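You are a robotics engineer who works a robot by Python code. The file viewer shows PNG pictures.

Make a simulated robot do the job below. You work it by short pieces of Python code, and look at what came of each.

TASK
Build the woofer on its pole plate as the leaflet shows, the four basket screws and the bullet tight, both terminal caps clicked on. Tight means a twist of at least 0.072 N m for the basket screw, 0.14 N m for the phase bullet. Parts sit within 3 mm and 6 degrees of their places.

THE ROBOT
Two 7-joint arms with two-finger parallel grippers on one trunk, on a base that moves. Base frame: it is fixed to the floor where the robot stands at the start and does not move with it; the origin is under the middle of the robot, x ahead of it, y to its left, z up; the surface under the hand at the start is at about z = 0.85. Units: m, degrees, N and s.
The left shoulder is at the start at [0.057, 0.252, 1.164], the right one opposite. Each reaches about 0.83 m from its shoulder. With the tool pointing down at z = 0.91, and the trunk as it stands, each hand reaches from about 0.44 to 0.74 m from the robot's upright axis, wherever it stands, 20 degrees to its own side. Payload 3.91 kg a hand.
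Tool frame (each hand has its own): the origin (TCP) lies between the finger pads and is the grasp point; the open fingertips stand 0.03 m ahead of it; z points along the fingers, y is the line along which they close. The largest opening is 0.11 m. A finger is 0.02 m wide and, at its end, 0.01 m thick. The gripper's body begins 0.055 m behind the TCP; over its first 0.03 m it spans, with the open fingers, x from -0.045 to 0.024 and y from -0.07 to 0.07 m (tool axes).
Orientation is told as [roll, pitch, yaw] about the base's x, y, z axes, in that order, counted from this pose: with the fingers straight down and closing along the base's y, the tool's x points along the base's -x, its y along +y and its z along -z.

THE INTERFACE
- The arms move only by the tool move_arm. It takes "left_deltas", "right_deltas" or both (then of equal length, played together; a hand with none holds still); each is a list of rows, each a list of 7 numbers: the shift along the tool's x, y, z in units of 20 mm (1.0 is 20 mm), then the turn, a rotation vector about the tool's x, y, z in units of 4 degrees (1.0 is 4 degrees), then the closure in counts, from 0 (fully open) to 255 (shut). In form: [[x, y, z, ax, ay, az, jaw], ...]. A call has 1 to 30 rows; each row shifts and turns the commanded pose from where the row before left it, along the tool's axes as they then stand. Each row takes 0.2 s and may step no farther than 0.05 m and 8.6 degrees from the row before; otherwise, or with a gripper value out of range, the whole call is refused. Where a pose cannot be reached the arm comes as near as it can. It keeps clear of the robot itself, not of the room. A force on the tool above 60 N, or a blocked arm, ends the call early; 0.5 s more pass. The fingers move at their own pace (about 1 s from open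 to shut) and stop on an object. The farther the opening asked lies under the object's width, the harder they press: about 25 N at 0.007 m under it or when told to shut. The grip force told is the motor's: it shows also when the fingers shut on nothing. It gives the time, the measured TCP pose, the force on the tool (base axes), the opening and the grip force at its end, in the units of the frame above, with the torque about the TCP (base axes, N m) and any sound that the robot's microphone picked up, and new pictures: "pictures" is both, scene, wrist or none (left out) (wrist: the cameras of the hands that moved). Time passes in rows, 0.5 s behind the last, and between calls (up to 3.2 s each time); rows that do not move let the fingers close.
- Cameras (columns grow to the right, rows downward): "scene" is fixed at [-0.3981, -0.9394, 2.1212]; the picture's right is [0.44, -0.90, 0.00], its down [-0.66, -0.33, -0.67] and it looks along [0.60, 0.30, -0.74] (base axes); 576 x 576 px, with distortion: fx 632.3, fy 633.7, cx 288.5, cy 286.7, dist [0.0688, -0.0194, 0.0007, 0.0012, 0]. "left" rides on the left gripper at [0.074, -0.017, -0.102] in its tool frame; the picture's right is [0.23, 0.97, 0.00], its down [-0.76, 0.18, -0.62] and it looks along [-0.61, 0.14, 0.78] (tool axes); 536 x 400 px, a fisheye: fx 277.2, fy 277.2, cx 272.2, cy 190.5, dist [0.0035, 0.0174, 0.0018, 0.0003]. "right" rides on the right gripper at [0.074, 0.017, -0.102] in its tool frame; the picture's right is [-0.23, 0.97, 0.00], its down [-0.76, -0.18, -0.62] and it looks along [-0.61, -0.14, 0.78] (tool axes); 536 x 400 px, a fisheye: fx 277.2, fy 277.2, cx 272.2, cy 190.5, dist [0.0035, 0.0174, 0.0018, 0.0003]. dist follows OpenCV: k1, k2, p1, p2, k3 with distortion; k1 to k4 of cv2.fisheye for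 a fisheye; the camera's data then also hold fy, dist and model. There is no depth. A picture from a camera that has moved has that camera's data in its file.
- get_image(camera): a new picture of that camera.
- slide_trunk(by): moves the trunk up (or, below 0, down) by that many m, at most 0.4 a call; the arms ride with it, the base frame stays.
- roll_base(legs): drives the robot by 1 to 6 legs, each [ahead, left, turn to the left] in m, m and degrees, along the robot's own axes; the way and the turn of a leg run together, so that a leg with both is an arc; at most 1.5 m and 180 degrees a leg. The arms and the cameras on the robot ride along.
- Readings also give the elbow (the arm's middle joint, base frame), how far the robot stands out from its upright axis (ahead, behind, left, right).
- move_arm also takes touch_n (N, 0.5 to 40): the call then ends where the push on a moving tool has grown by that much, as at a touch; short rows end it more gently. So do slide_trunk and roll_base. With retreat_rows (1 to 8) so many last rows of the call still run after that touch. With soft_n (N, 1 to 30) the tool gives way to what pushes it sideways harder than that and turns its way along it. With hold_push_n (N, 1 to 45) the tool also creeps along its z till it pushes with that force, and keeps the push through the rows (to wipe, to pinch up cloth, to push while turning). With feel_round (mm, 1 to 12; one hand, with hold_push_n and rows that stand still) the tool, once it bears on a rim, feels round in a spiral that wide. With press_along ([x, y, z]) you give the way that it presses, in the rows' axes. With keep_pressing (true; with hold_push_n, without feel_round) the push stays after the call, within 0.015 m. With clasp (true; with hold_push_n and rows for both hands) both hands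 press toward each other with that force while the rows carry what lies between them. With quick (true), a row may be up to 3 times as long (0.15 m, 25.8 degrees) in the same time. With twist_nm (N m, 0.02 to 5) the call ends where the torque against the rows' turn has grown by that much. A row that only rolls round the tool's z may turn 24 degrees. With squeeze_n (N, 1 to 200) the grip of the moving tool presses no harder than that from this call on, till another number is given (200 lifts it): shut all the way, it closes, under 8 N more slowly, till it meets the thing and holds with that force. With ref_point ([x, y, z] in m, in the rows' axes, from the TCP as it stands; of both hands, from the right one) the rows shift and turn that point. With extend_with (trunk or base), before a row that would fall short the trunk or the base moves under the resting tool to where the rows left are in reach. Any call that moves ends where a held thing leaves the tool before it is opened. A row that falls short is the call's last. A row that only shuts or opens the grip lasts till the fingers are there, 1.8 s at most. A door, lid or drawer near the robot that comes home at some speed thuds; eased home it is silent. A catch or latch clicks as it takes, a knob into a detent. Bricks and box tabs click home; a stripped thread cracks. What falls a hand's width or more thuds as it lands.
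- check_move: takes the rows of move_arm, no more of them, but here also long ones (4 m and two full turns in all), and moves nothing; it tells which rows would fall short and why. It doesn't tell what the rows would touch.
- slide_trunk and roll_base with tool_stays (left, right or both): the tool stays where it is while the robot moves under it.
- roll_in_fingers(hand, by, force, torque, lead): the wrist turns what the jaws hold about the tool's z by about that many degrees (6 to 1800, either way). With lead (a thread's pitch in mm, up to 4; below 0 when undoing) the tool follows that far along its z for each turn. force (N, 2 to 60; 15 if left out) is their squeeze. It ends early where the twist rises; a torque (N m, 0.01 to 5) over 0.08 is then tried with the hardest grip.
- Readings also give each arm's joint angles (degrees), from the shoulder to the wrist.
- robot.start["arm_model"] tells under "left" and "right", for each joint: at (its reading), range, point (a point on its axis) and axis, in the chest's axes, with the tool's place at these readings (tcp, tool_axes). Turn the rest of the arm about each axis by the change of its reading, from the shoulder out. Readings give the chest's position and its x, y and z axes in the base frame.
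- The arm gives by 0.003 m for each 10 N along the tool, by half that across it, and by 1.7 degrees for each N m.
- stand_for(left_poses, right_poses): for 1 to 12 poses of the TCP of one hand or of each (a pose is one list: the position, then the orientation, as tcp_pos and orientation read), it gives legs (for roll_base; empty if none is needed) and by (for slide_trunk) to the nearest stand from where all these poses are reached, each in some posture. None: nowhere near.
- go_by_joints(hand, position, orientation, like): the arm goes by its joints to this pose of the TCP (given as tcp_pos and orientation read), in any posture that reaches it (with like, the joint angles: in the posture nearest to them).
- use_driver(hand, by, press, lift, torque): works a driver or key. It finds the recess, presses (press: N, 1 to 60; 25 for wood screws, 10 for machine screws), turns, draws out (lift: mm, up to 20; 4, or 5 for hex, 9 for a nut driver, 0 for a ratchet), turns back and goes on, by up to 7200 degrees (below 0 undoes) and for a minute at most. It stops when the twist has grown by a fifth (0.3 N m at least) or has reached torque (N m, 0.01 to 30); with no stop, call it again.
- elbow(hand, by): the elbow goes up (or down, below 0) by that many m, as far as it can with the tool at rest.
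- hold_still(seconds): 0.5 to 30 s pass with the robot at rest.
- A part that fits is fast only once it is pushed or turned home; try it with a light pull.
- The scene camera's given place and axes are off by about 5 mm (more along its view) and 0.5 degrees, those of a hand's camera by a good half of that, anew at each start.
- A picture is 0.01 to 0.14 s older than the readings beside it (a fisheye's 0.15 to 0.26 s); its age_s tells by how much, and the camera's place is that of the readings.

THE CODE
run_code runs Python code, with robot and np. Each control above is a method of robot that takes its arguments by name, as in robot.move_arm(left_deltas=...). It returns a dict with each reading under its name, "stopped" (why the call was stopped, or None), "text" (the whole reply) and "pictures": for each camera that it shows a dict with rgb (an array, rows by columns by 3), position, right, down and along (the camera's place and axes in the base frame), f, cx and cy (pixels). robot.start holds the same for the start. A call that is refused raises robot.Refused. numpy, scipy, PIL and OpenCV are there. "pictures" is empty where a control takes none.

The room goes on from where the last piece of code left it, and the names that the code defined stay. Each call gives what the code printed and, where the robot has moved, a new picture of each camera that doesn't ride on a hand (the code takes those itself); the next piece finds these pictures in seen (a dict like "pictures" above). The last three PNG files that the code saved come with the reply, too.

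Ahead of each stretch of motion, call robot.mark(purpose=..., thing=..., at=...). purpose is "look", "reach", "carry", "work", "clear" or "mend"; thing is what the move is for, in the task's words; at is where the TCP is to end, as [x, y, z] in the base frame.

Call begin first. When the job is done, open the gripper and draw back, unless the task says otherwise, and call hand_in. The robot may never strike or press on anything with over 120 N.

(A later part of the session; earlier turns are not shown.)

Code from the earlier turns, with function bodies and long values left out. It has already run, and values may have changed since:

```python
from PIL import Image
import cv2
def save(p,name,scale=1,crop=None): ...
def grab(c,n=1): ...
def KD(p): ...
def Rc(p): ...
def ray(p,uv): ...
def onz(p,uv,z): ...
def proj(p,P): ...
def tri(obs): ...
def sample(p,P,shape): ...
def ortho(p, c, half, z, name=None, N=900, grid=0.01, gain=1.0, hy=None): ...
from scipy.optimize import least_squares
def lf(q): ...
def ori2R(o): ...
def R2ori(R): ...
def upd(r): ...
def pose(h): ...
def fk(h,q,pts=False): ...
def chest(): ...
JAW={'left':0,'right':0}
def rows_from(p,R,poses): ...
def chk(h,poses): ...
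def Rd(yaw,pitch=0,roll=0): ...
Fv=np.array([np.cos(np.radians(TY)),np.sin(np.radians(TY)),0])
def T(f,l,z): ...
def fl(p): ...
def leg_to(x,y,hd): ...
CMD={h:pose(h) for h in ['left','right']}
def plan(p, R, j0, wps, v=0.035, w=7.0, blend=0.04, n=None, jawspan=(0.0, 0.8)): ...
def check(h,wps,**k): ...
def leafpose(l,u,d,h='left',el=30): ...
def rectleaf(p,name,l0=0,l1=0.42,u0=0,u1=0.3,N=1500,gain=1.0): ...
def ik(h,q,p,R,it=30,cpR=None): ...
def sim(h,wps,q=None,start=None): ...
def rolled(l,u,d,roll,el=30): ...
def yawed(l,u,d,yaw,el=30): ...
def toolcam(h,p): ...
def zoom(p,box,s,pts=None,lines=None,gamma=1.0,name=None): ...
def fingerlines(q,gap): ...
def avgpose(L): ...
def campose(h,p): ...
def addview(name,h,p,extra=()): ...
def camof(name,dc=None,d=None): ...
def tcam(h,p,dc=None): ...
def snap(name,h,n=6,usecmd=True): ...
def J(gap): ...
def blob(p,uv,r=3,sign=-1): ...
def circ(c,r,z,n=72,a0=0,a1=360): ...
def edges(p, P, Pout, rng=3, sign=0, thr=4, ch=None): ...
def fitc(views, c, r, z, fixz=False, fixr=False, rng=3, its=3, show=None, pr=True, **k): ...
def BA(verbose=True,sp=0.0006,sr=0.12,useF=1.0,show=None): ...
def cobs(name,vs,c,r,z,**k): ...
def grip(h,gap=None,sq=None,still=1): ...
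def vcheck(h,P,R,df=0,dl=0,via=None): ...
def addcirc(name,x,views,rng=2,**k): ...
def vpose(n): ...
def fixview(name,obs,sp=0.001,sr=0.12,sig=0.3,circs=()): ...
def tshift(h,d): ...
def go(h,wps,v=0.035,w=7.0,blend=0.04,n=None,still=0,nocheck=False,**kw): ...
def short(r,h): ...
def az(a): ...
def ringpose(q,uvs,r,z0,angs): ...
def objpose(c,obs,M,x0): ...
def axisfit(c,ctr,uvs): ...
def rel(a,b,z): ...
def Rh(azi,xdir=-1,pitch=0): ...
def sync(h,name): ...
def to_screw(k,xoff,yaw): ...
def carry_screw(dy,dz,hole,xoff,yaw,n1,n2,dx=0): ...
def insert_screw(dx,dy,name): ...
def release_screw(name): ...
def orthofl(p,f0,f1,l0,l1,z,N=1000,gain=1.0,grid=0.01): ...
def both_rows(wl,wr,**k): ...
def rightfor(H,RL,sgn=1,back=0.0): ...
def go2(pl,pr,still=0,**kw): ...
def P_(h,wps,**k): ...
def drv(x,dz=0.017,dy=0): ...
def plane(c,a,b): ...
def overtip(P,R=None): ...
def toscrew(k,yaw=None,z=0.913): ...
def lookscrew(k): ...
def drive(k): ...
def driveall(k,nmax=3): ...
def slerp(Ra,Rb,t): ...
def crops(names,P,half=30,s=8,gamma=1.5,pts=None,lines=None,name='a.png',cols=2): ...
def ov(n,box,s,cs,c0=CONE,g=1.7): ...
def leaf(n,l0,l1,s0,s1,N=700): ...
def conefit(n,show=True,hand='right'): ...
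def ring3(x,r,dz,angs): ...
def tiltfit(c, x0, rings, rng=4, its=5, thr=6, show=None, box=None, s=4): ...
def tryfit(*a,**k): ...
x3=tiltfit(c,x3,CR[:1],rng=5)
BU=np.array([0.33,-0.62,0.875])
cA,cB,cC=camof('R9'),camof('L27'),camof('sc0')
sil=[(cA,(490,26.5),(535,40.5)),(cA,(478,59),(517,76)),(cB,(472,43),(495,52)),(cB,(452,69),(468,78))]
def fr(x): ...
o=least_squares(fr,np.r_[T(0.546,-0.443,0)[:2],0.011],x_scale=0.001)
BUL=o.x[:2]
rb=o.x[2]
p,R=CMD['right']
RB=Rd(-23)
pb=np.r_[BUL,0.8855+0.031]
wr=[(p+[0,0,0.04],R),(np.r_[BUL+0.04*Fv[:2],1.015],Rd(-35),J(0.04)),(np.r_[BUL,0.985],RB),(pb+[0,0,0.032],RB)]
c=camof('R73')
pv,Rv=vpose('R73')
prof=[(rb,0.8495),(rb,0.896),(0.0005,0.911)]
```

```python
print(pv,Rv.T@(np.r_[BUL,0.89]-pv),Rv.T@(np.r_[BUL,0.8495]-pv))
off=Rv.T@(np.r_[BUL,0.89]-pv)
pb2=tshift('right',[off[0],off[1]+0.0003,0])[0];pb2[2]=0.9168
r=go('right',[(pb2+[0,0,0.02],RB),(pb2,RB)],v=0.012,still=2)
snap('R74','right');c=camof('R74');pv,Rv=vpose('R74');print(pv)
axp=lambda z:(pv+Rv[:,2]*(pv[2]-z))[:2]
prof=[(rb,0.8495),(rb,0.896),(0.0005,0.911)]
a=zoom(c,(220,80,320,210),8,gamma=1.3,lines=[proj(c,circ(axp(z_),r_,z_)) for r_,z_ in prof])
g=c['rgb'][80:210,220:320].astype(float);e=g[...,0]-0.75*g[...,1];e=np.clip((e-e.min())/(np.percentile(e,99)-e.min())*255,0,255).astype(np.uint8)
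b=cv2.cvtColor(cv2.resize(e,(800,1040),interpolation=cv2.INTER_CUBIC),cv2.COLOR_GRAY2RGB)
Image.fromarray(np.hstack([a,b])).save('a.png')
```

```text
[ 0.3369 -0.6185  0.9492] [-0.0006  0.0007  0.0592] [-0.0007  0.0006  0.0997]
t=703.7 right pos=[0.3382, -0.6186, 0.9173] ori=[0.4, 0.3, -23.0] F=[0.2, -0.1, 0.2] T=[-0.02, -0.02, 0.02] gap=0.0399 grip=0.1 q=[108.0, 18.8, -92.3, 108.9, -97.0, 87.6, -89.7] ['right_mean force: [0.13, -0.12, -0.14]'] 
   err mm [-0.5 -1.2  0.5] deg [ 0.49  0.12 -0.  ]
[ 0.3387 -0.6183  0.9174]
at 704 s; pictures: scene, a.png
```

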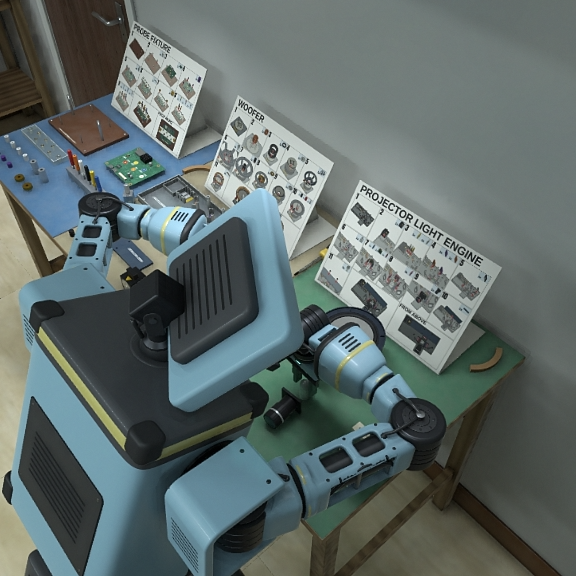

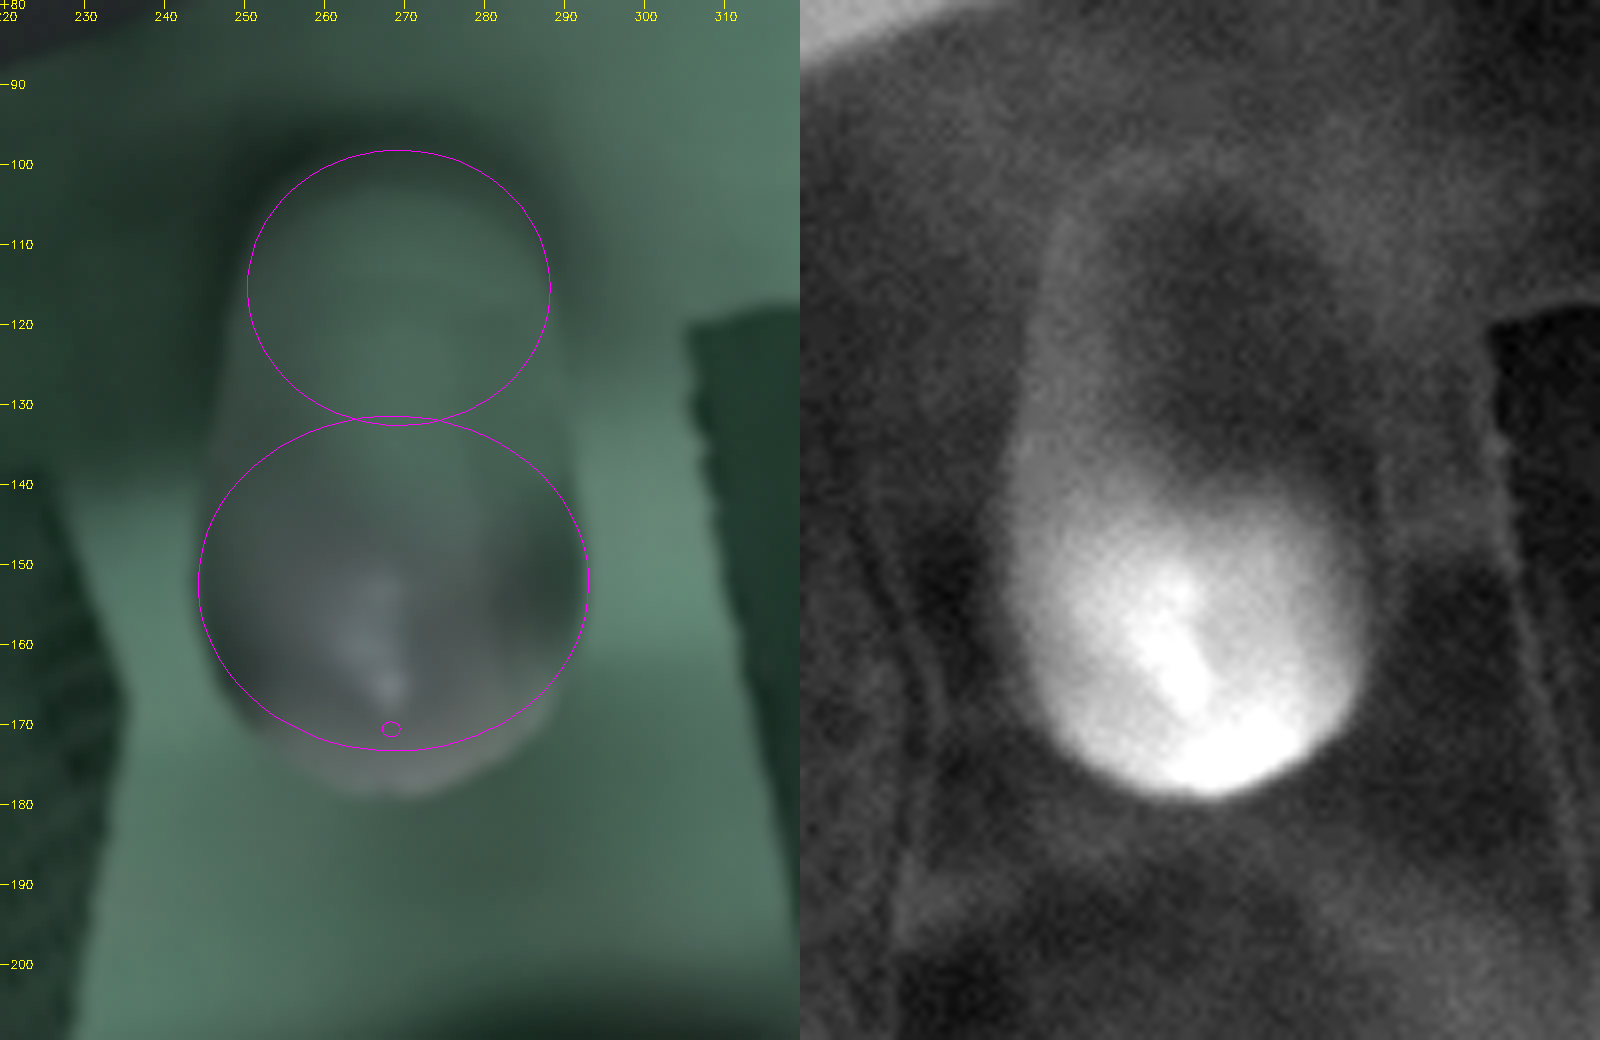

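```python
r=grip('right',sq=20,still=2)
snap('R75','right')
p,R=CMD['right']
PR=np.array([0.4821,-0.6656])
hov=np.r_[PR,0.934+0.0677]
wr=[(np.r_[p[:2],1.042],RB),(np.r_[PR,1.042],RB),(hov,RB)]
for q,Rq,_ in P_('right',wr,v=0.03,blend=0.025): print(np.round(fl(q)[0],3),round(q[2]-0.0677,3),end=' | ')
robot.mark(purpose='carry',thing='phase bullet',at=[float(PR[0]),float(PR[1]),0.97])
r=go('right',wr,v=0.03,blend=0.025,still=2)
snap('R76','right');snap('sc76','scene');c=camof('R76');pv,Rv=vpose('R76');print(pv)
x4=tiltfit(c,x3,[(0.0544,0,85,235,-1)],rng=5);print(Rv.T@(x4[:3]-pv))
zoom(c,(220,80,320,210),8,gamma=1.5,lines=[proj(c,circ(axp(z_),r_,z_)) for r_,z_ in[(rb,pv[2]-0.0677)]],name='a.png')
zoom(c,(140,10,400,230),4,gamma=1.5,name='b.png')
zoom(camof('sc76'),(320,305,380,365),15,gamma=1.4,name='c.png');
```

```text
t=705.1 right pos=[0.3382, -0.6185, 0.9174] ori=[0.4, 0.2, -23.0] F=[-0.2, 0.5, -0.4] T=[0.04, 0.01, 0.03] gap=0.0226 grip=19.8 q=[108.0, 18.8, -92.3, 108.9, -97.0, 87.6, -89.6] ['right_mean force: [0.14, 0.25, 0.09]'] 
0.551 0.858 | 0.551 0.884 | 0.551 0.911 | 0.551 0.939 | 0.554 0.963 | 0.57 0.974 | 0.598 0.974 | 0.625 0.974 | 0.653 0.974 | 0.68 0.974 | 0.699 0.966 | 0.702 0.943 | 0.702 0.934 | t=708.2 right pos=[0.4823, -0.6661, 1.0017] ori=[0.0, 0.1, -22.8] F=[-0.6, -0.3, -1.2] T=[-0.02, -0.03, -0.02] gap=0.0226 grip=19.5 q=[115.2, 8.1, -85.7, 70.8, -90.7, 94.6, -117.4] ['right_mean force: [-0.42, 0.08, -0.3]'] 
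   err mm [ 0.2 -0.5  0. ] deg [0.04 0.09 0.2 ]
[ 0.4825 -0.666   1.0018]
c [ 0.4822 -0.665   0.9431] tilt deg [-0.12 -0.17] n [50] medres 0.10
[0.0006 0.0009 0.0586]
at 708 s; pictures: scene, a.png, b.png, c.png
```

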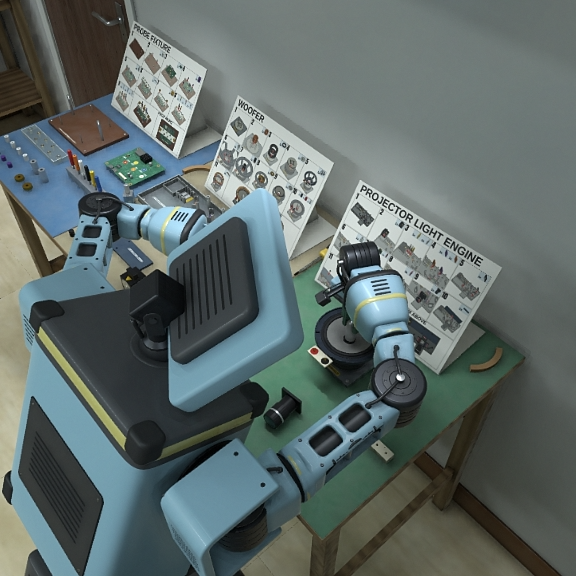

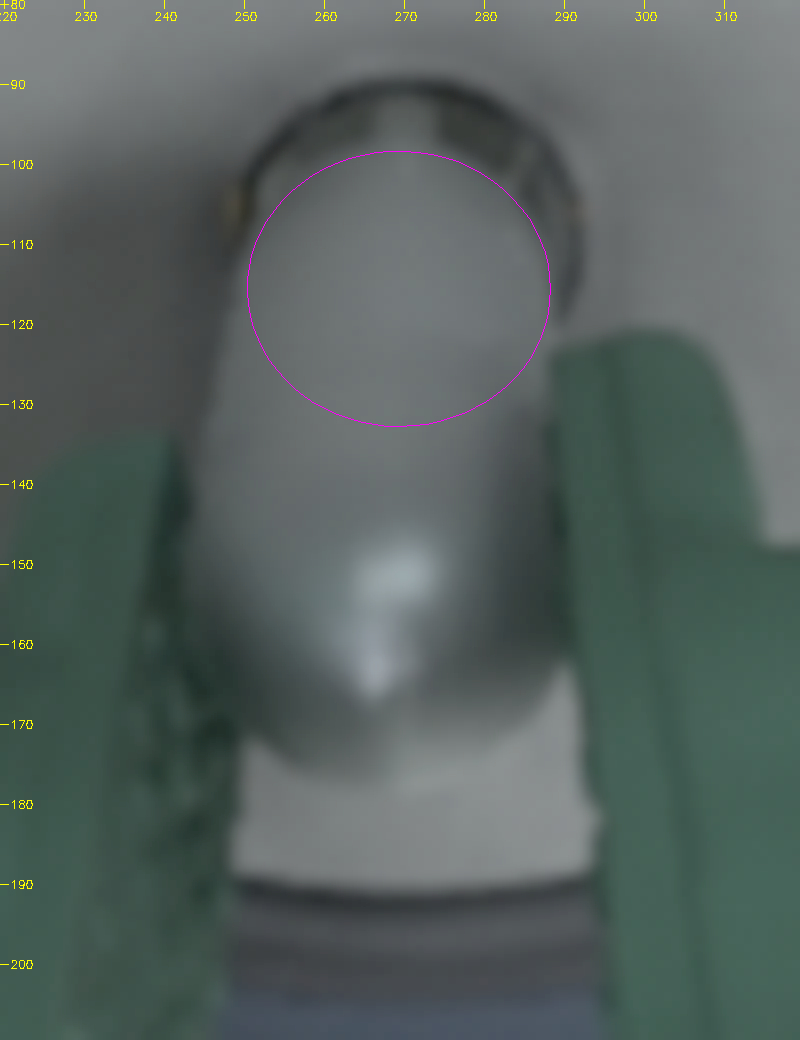

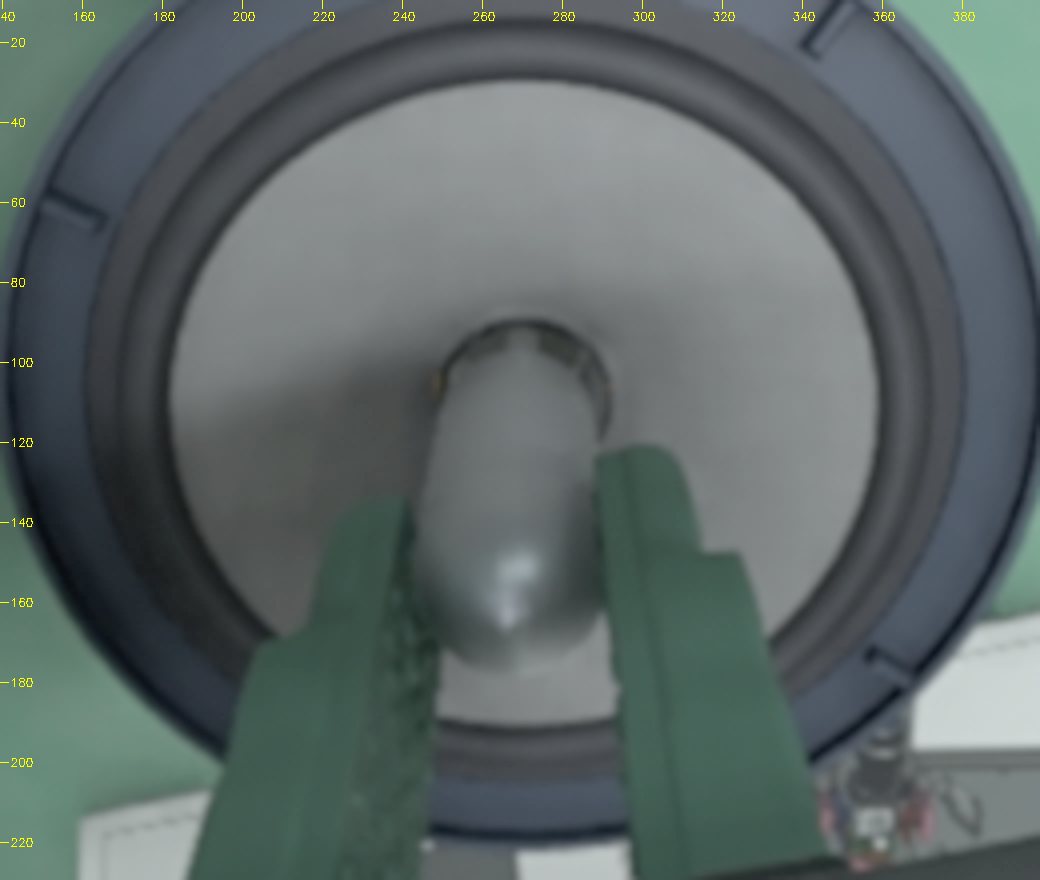

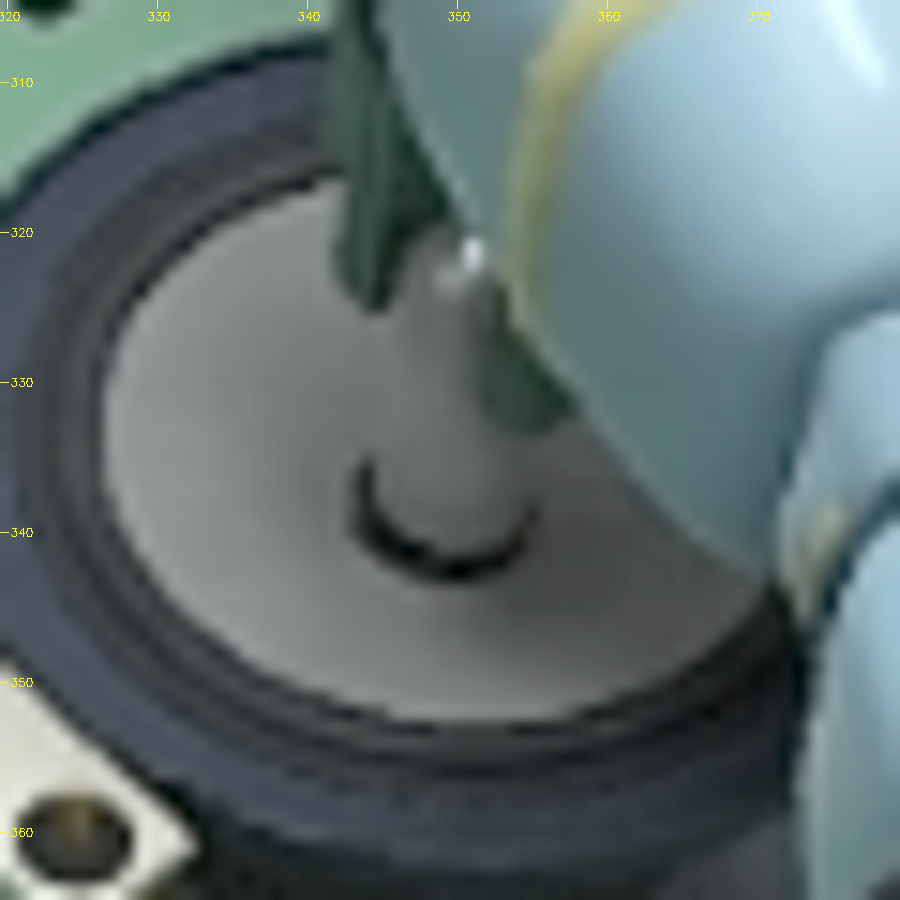

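```python
p1,_=tshift('right',[0.0004,0.0008,0.002])
r=go('right',[(p1,RB),(np.r_[p1[:2],0.965],RB)],v=0.004,touch_n=3.0,blend=0.001)
if r['stopped']: CMD['right']=(np.r_[p1[:2],CMD['right'][0][2]],RB)
print('bullet bottom',CMD['right'][0][2]-0.0677)
snap('R77','right');snap('sc77','scene');c=camof('R77');pv,Rv=vpose('R77');print(pv)
x4=tiltfit(c,x4,[(0.0544,0,85,235,-1)],rng=5);print(Rv.T@(x4[:3]-pv))
zoom(c,(140,10,400,230),4,gamma=1.5,name='b.png');
```

```text
t=709.6 right pos=[0.4814, -0.6652, 0.9949] ori=[0.0, 0.1, -22.8] F=[0.4, 0.3, 0.8] T=[-0.02, 0.01, -0.01] gap=0.0226 grip=20.1 q=[114.7, 8.1, -85.9, 71.0, -91.0, 94.2, -117.3] ["stopped in row 4 (right hand): the force on the tool changed by as much as was asked; the commanded pose now lies on the row's line, as far along as the tool got"] 
   err mm [-0.6 -0.5 29.9] deg [0.04 0.09 0.2 ]
bullet bottom 0.9272
[ 0.4823 -0.6654  0.9954]
c [ 0.4821 -0.665   0.9432] tilt deg [0.8  0.05] n [50] medres 0.09
[0.0003 0.0003 0.0522]
at 710 s; pictures: scene, b.png
```

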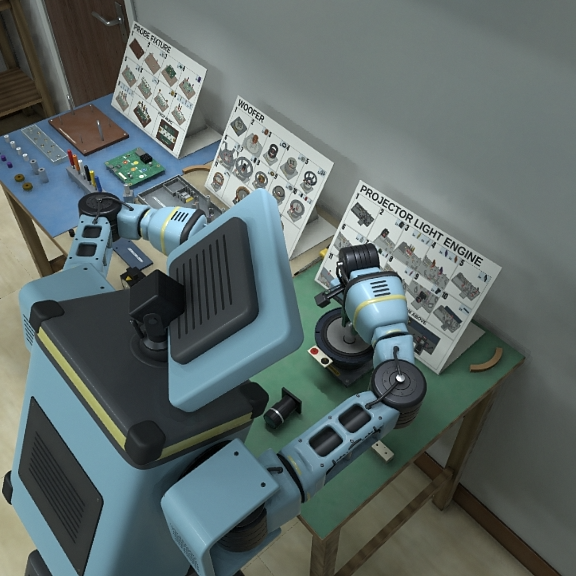

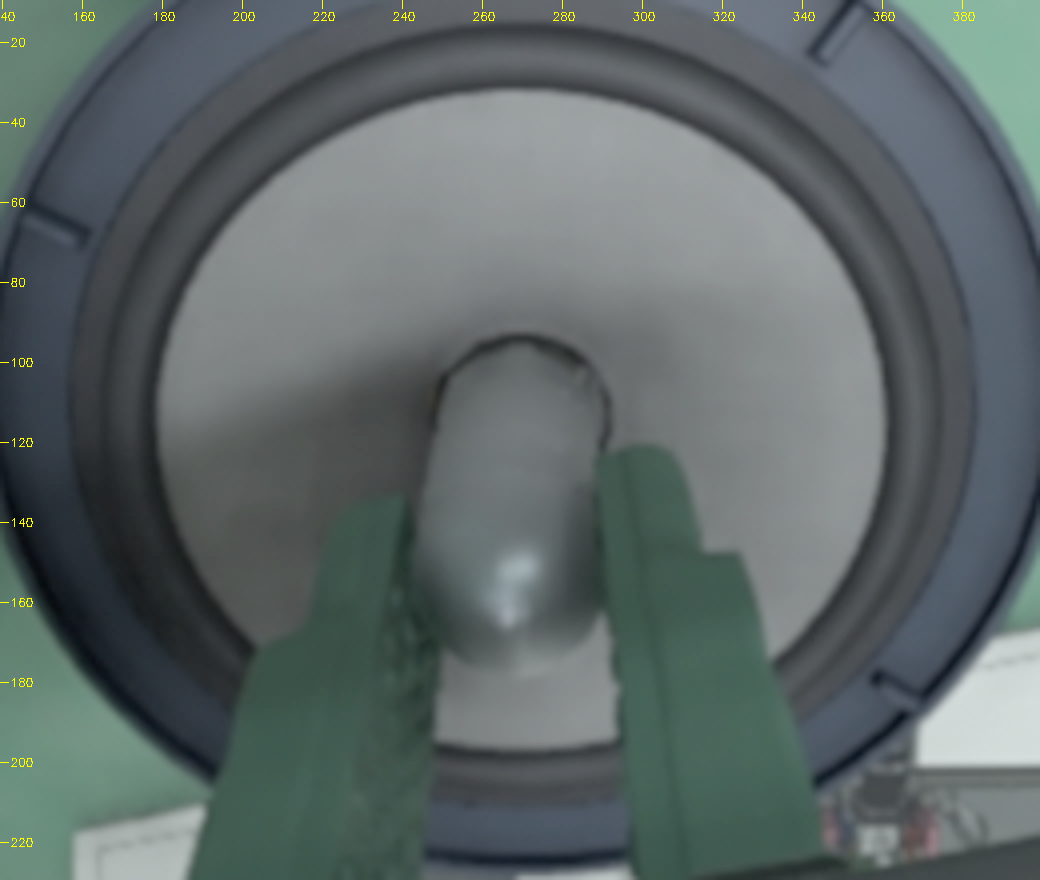

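```python
def enh(c,box,s,lo=None,hi=None,lines=None):
    x0,y0,x1,y1=box;g=c['rgb'].astype(float);sub=g[y0:y1,x0:x1]
    lo=np.percentile(sub,1) if lo is None else lo;hi=np.percentile(sub,99) if hi is None else hi
    c2=dict(c);c2['rgb']=np.clip((g-lo)/(hi-lo)*255,0,255).astype(np.uint8);return zoom(c2,box,s,lines=lines)
snap('R78','right')
a=enh(camof('R76'),(240,82,300,128),15);b=enh(camof('R78'),(240,82,300,128),15)
Image.fromarray(np.vstack([a,b])).save('a.png')
c=camof('R72');a=enh(c,(150,122,208,178),15)
Image.fromarray(a).save('b.png')
cS=camof('sc77');Image.fromarray(enh(cS,(336,325,362,350),30)).save('c.png')
```

```text
at 710 s; pictures: a.png, b.png, c.png
```

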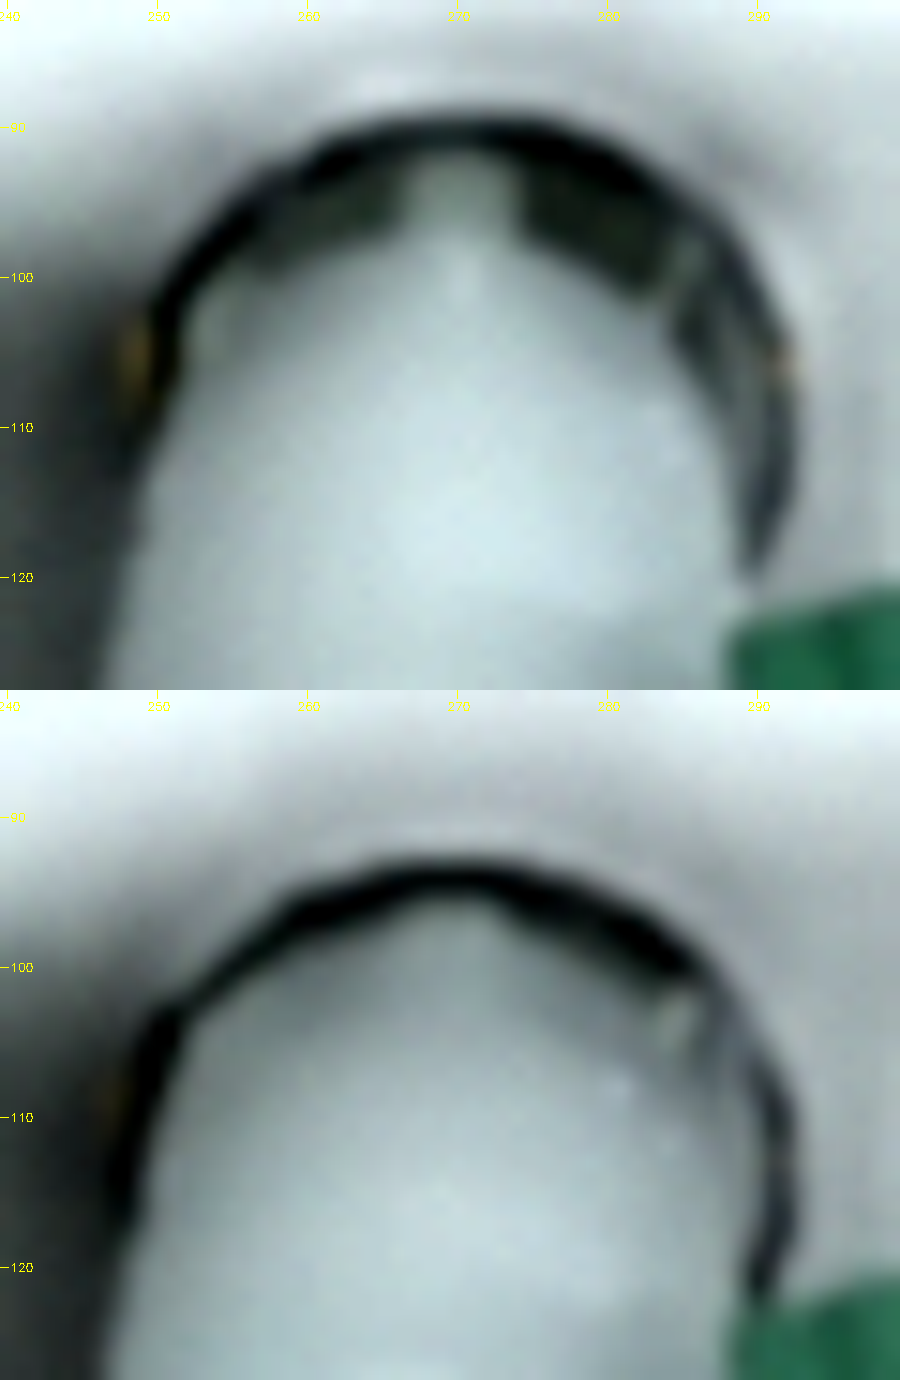

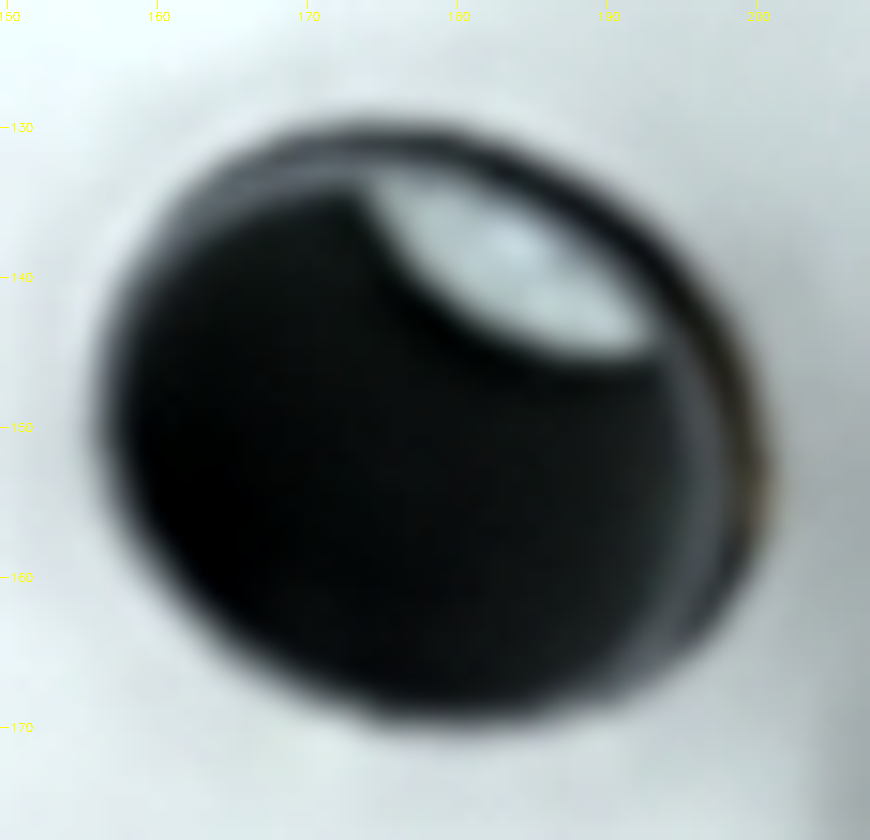

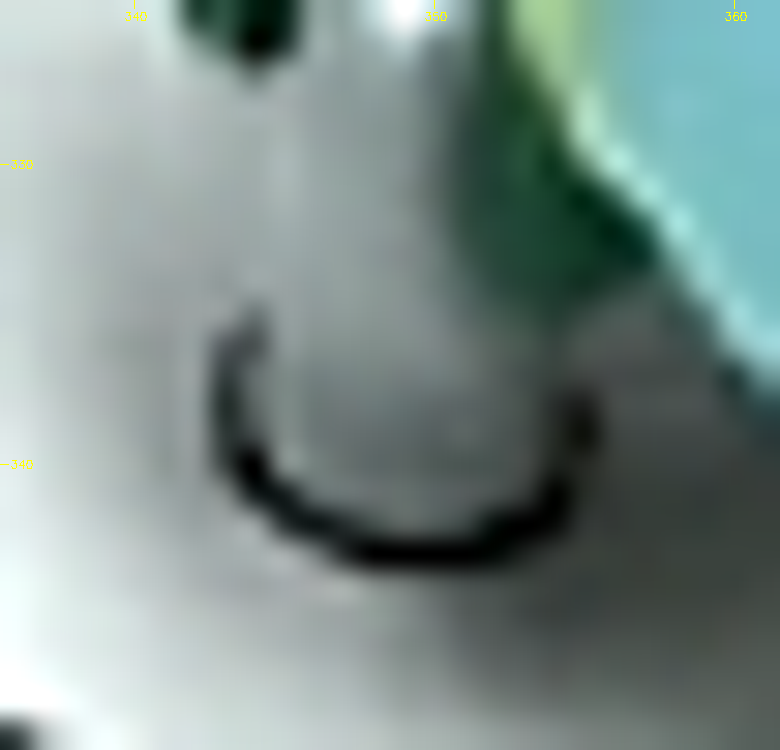

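```python
p1,_=tshift('right',[-0.0003,0.0011,-0.0005])
r=go('right',[(p1,RB)],n=1,still=1)
r=go('right',[(np.r_[p1[:2],0.965],RB)],v=0.004,touch_n=3.0)
if r['stopped']: CMD['right']=(np.r_[p1[:2],CMD['right'][0][2]],RB)
print('bullet bottom',CMD['right'][0][2]-0.0677)
snap('R79','right');snap('sc79','scene');c=camof('R79');pv,Rv=vpose('R79');print(pv)
x4=tiltfit(c,x4,[(0.0544,0,85,235,-1)],rng=5);print(Rv.T@(x4[:3]-pv))
zoom(c,(140,10,400,230),4,gamma=1.5,name='b.png');
```

```text
t=710.0 right pos=[0.483, -0.6641, 0.9953] ori=[0.0, 0.1, -22.8] F=[-0.5, -0.8, -0.7] T=[0.01, 0.0, -0.02] gap=0.0226 grip=19.5 q=[114.8, 7.9, -85.9, 70.6, -91.0, 94.2, -117.4]  
   err mm [ 0.2 -0.3 -0.1] deg [0.04 0.09 0.2 ]
t=711.1 right pos=[0.483, -0.6652, 0.9953] ori=[0.0, 0.1, -22.8] F=[0.1, -0.3, 0.2] T=[0.02, -0.01, 0.01] gap=0.0226 grip=20.0 q=[114.8, 7.9, -85.9, 70.7, -91.0, 94.1, -117.3] ["stopped in row 3 (right hand): the force on the tool changed by as much as was asked; the commanded pose now lies on the row's line, as far along as the tool got"] 
   err mm [ 0.2 -1.4 30.3] deg [0.04 0.09 0.2 ]
bullet bottom 0.9276
[ 0.483  -0.6649  0.9954]
c [ 0.4818 -0.6652  0.9436] tilt deg [ 0.28 -0.82] n [50] medres 0.10
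[ 0.001  -0.0007  0.0518]
at 711 s; pictures: scene, b.png
```

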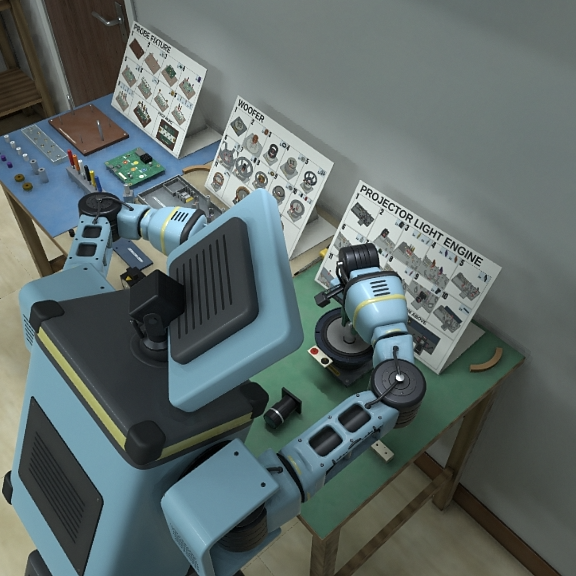

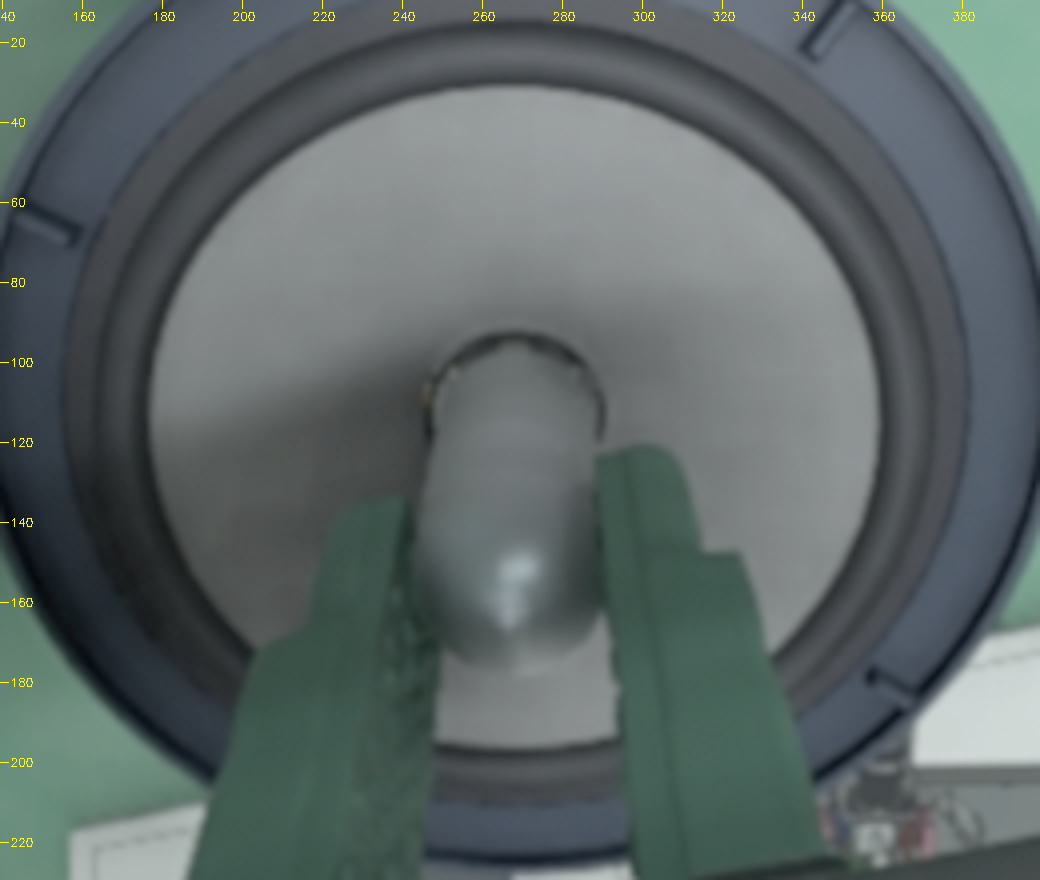

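```python
snap('R80','right');snap('sc80','scene')
a=enh(camof('R78'),(240,82,300,128),15);b=enh(camof('R80'),(240,82,300,128),15)
Image.fromarray(np.vstack([a,b])).save('a.png')
Image.fromarray(np.hstack([enh(camof(n),(336,325,362,350),28) for n in('sc77','sc80')])).save('c.png')
for n in('R76','R78','R80'):
    c=camof(n);pv,Rv=vpose(n)
    o=fitc([(c,85,235)],x4[:2],0.0544,0.943,fixr=True,rng=3,pr=False);o2=fitc([(c,80,240)],x4[:2],0.0147,o[3]-0.0178,fixr=True,fixz=True,rng=1.5,pr=False)
    print(n,Rv.T@(np.r_[o[:2],o[3]]-pv),Rv.T@(np.r_[o2[:2],o2[3]]-pv))
c=camof('R76');pv,Rv=vpose('R76')
pts=np.array([(256.5,100.2),(261,98.3),(265,97.4),(275,97.8),(279,99.6),(282.5,102),(285,105),(287,109),(251.3,106),(250.3,110)])
Q=onz(c,pts,pv[2]-0.0677);Qt=(Q-pv)@Rv
o=least_squares(lambda x:np.hypot(Qt[:,0]-x[0],Qt[:,1]-x[1])-x[2],[0,0,0.012]);print('bullet bottom in tool',o.x,np.round(o.fun*1000,2))
o=least_squares(lambda x:np.hypot(Qt[:,0]-x[0],Qt[:,1]-x[1])-0.0118,[0,0]);print(o.x)
```

```text
R76 [0.0007 0.0008 0.0586] [0.0006 0.0008 0.0764]
R78 [0.0003 0.0003 0.0525] [0.0001 0.0004 0.0703]
R80 [ 0.0009 -0.0006  0.0525] [ 0.0007 -0.0004  0.0703]
bullet bottom in tool [ 0.0009 -0.0002  0.0122] [ 0.25 -0.06 -0.2  -0.01 -0.03  0.07  0.02 -0.01  0.19 -0.22]
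[ 0.0015 -0.0001]
at 711 s; pictures: a.png, c.png
```

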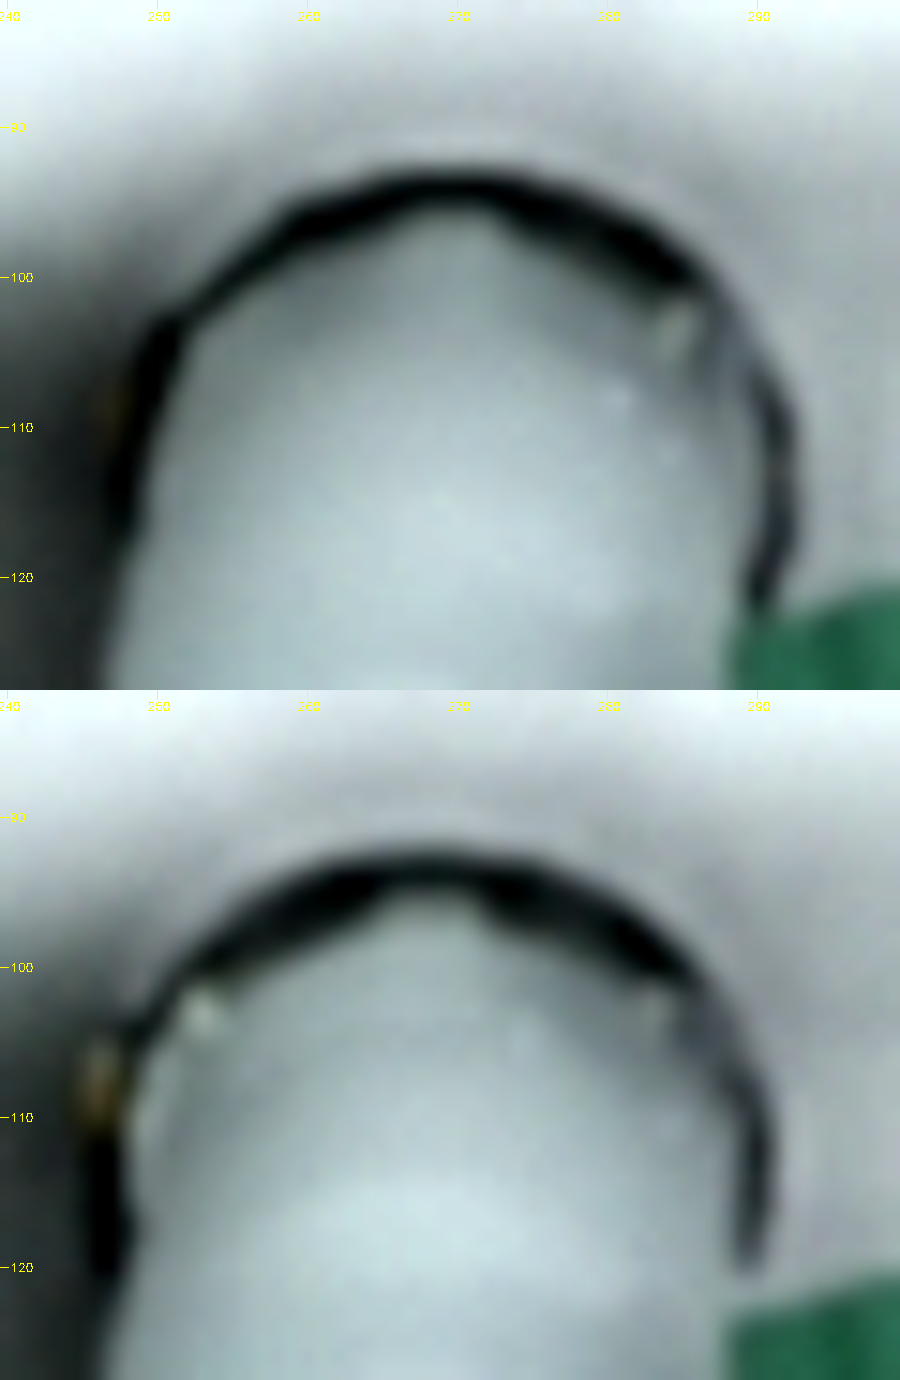

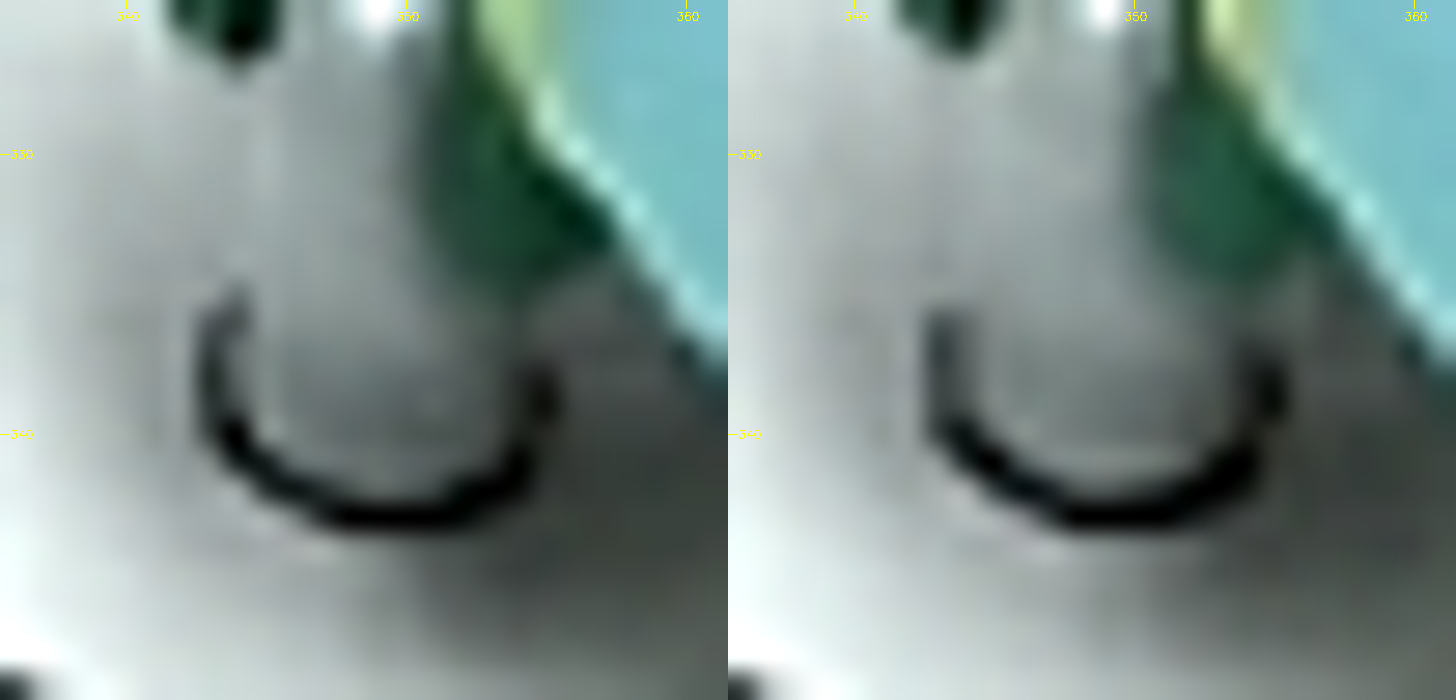

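```python
robot.mark(purpose='work',thing='phase bullet',at=[0.482,-0.6652,0.972])
r=upd(robot.move_arm(right_deltas=[[0,0,0,0,0,0,255]]*3,hold_push_n=6,feel_round=2))
short(r,'right');CMD['right']=pose('right')
print('bullet bottom',CMD['right'][0][2]-0.0677)
snap('R81','right',usecmd=False);snap('sc81','scene');c=camof('R81');pv,Rv=vpose('R81');print(pv)
x4=tiltfit(c,x4,[(0.0544,0,85,235,-1)],rng=5);print(Rv.T@(x4[:3]-pv))
zoom(c,(140,10,400,230),4,gamma=1.5,name='b.png');
```

```text
t=730.4 right pos=[0.4815, -0.665, 0.969] ori=[-0.5, 0.2, -23.9] F=[4.5, -0.4, 4.7] T=[-0.02, 0.04, 0.02] gap=0.0224 grip=19.7 q=[112.4, 7.9, -87.0, 70.7, -92.6, 92.5, -116.3] ['the right tool went since the first touch: [0.0, 0.0, -0.0004]', 'right_mean force: [-0.32, -0.32, 4.19]'] 
bullet bottom 0.9013
[ 0.4819 -0.6653  0.9689]
c [ 0.4817 -0.6657  0.9421] tilt deg [0.02 0.56] n [50] medres 0.10
[-0.0001 -0.0001  0.0268]
at 730 s; pictures: scene, b.png
```

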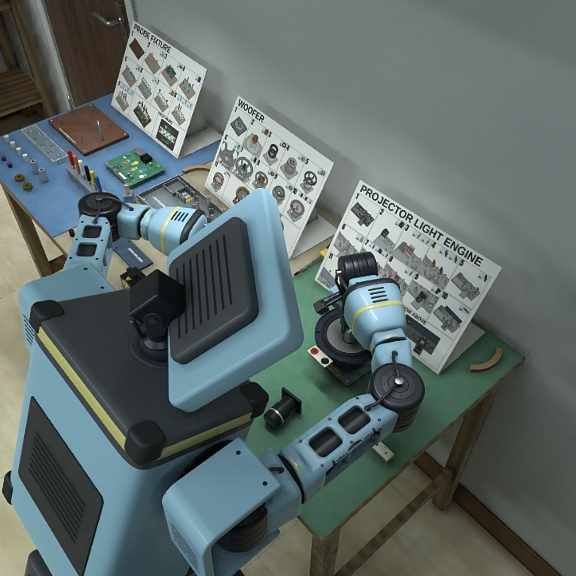

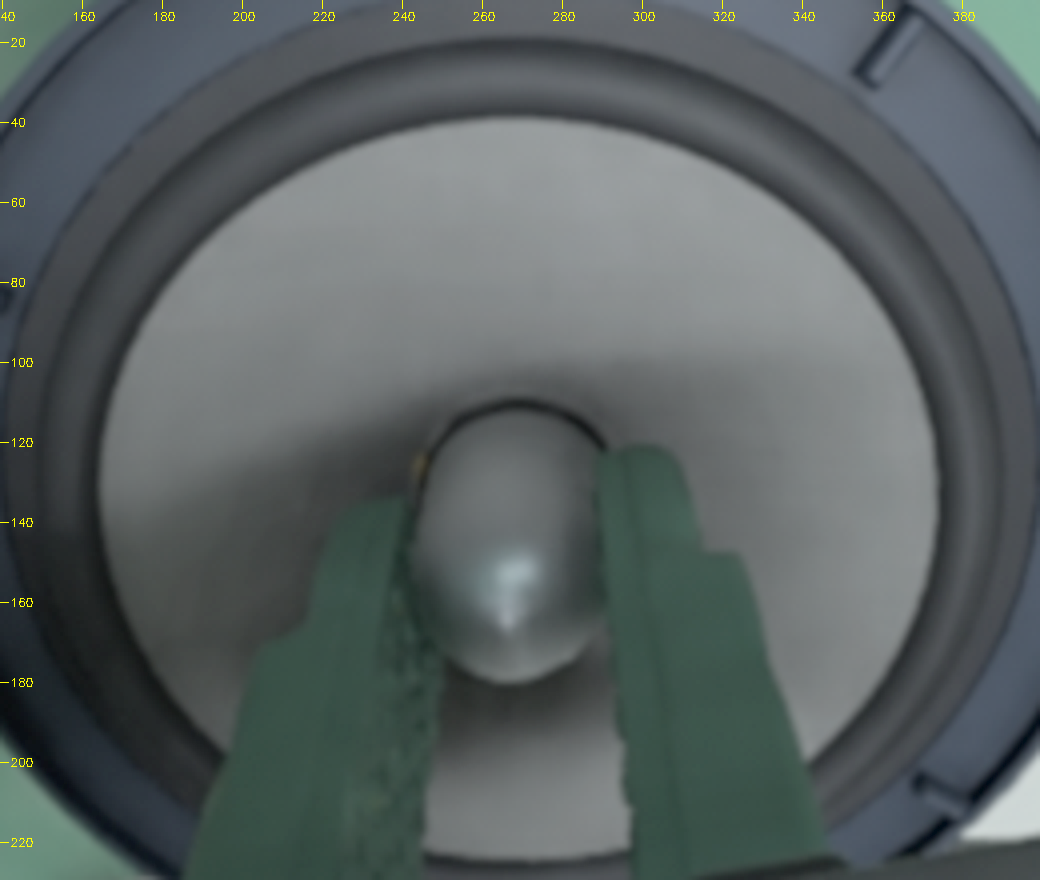

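```python
robot.mark(purpose='work',thing='phase bullet',at=[0.4817,-0.6653,0.965])
r=upd(robot.roll_in_fingers(hand='right',by=1800,force=15,torque=0.22,lead=0.7))
short(r,'right');CMD['right']=pose('right');JAW['right']=J(r['right_finger_gap'])
snap('R82','right',usecmd=False);snap('sc82','scene');c=camof('R82');pv,Rv=vpose('R82');print(pv)
zoom(c,(140,10,400,230),4,gamma=1.5,name='b.png')
zoom(camof('sc82'),(310,300,390,370),12,gamma=1.4,name='c.png');
```

```text
t=795.9 right pos=[0.481, -0.6646, 0.9646] ori=[0.6, 0.5, 66.5] F=[-1.2, 1.0, 0.3] T=[0.01, 0.01, -0.02] gap=0.0357 grip=0.2 q=[107.2, 7.3, -79.2, 70.7, -99.9, 97.6, 152.8] ['fingers rolled: 1350.0', 'strokes: 8', 'right_mean force: [-0.05, 0.35, 0.24]'] 
[ 0.481  -0.6652  0.9652]
at 796 s; pictures: scene, b.png, c.png
```

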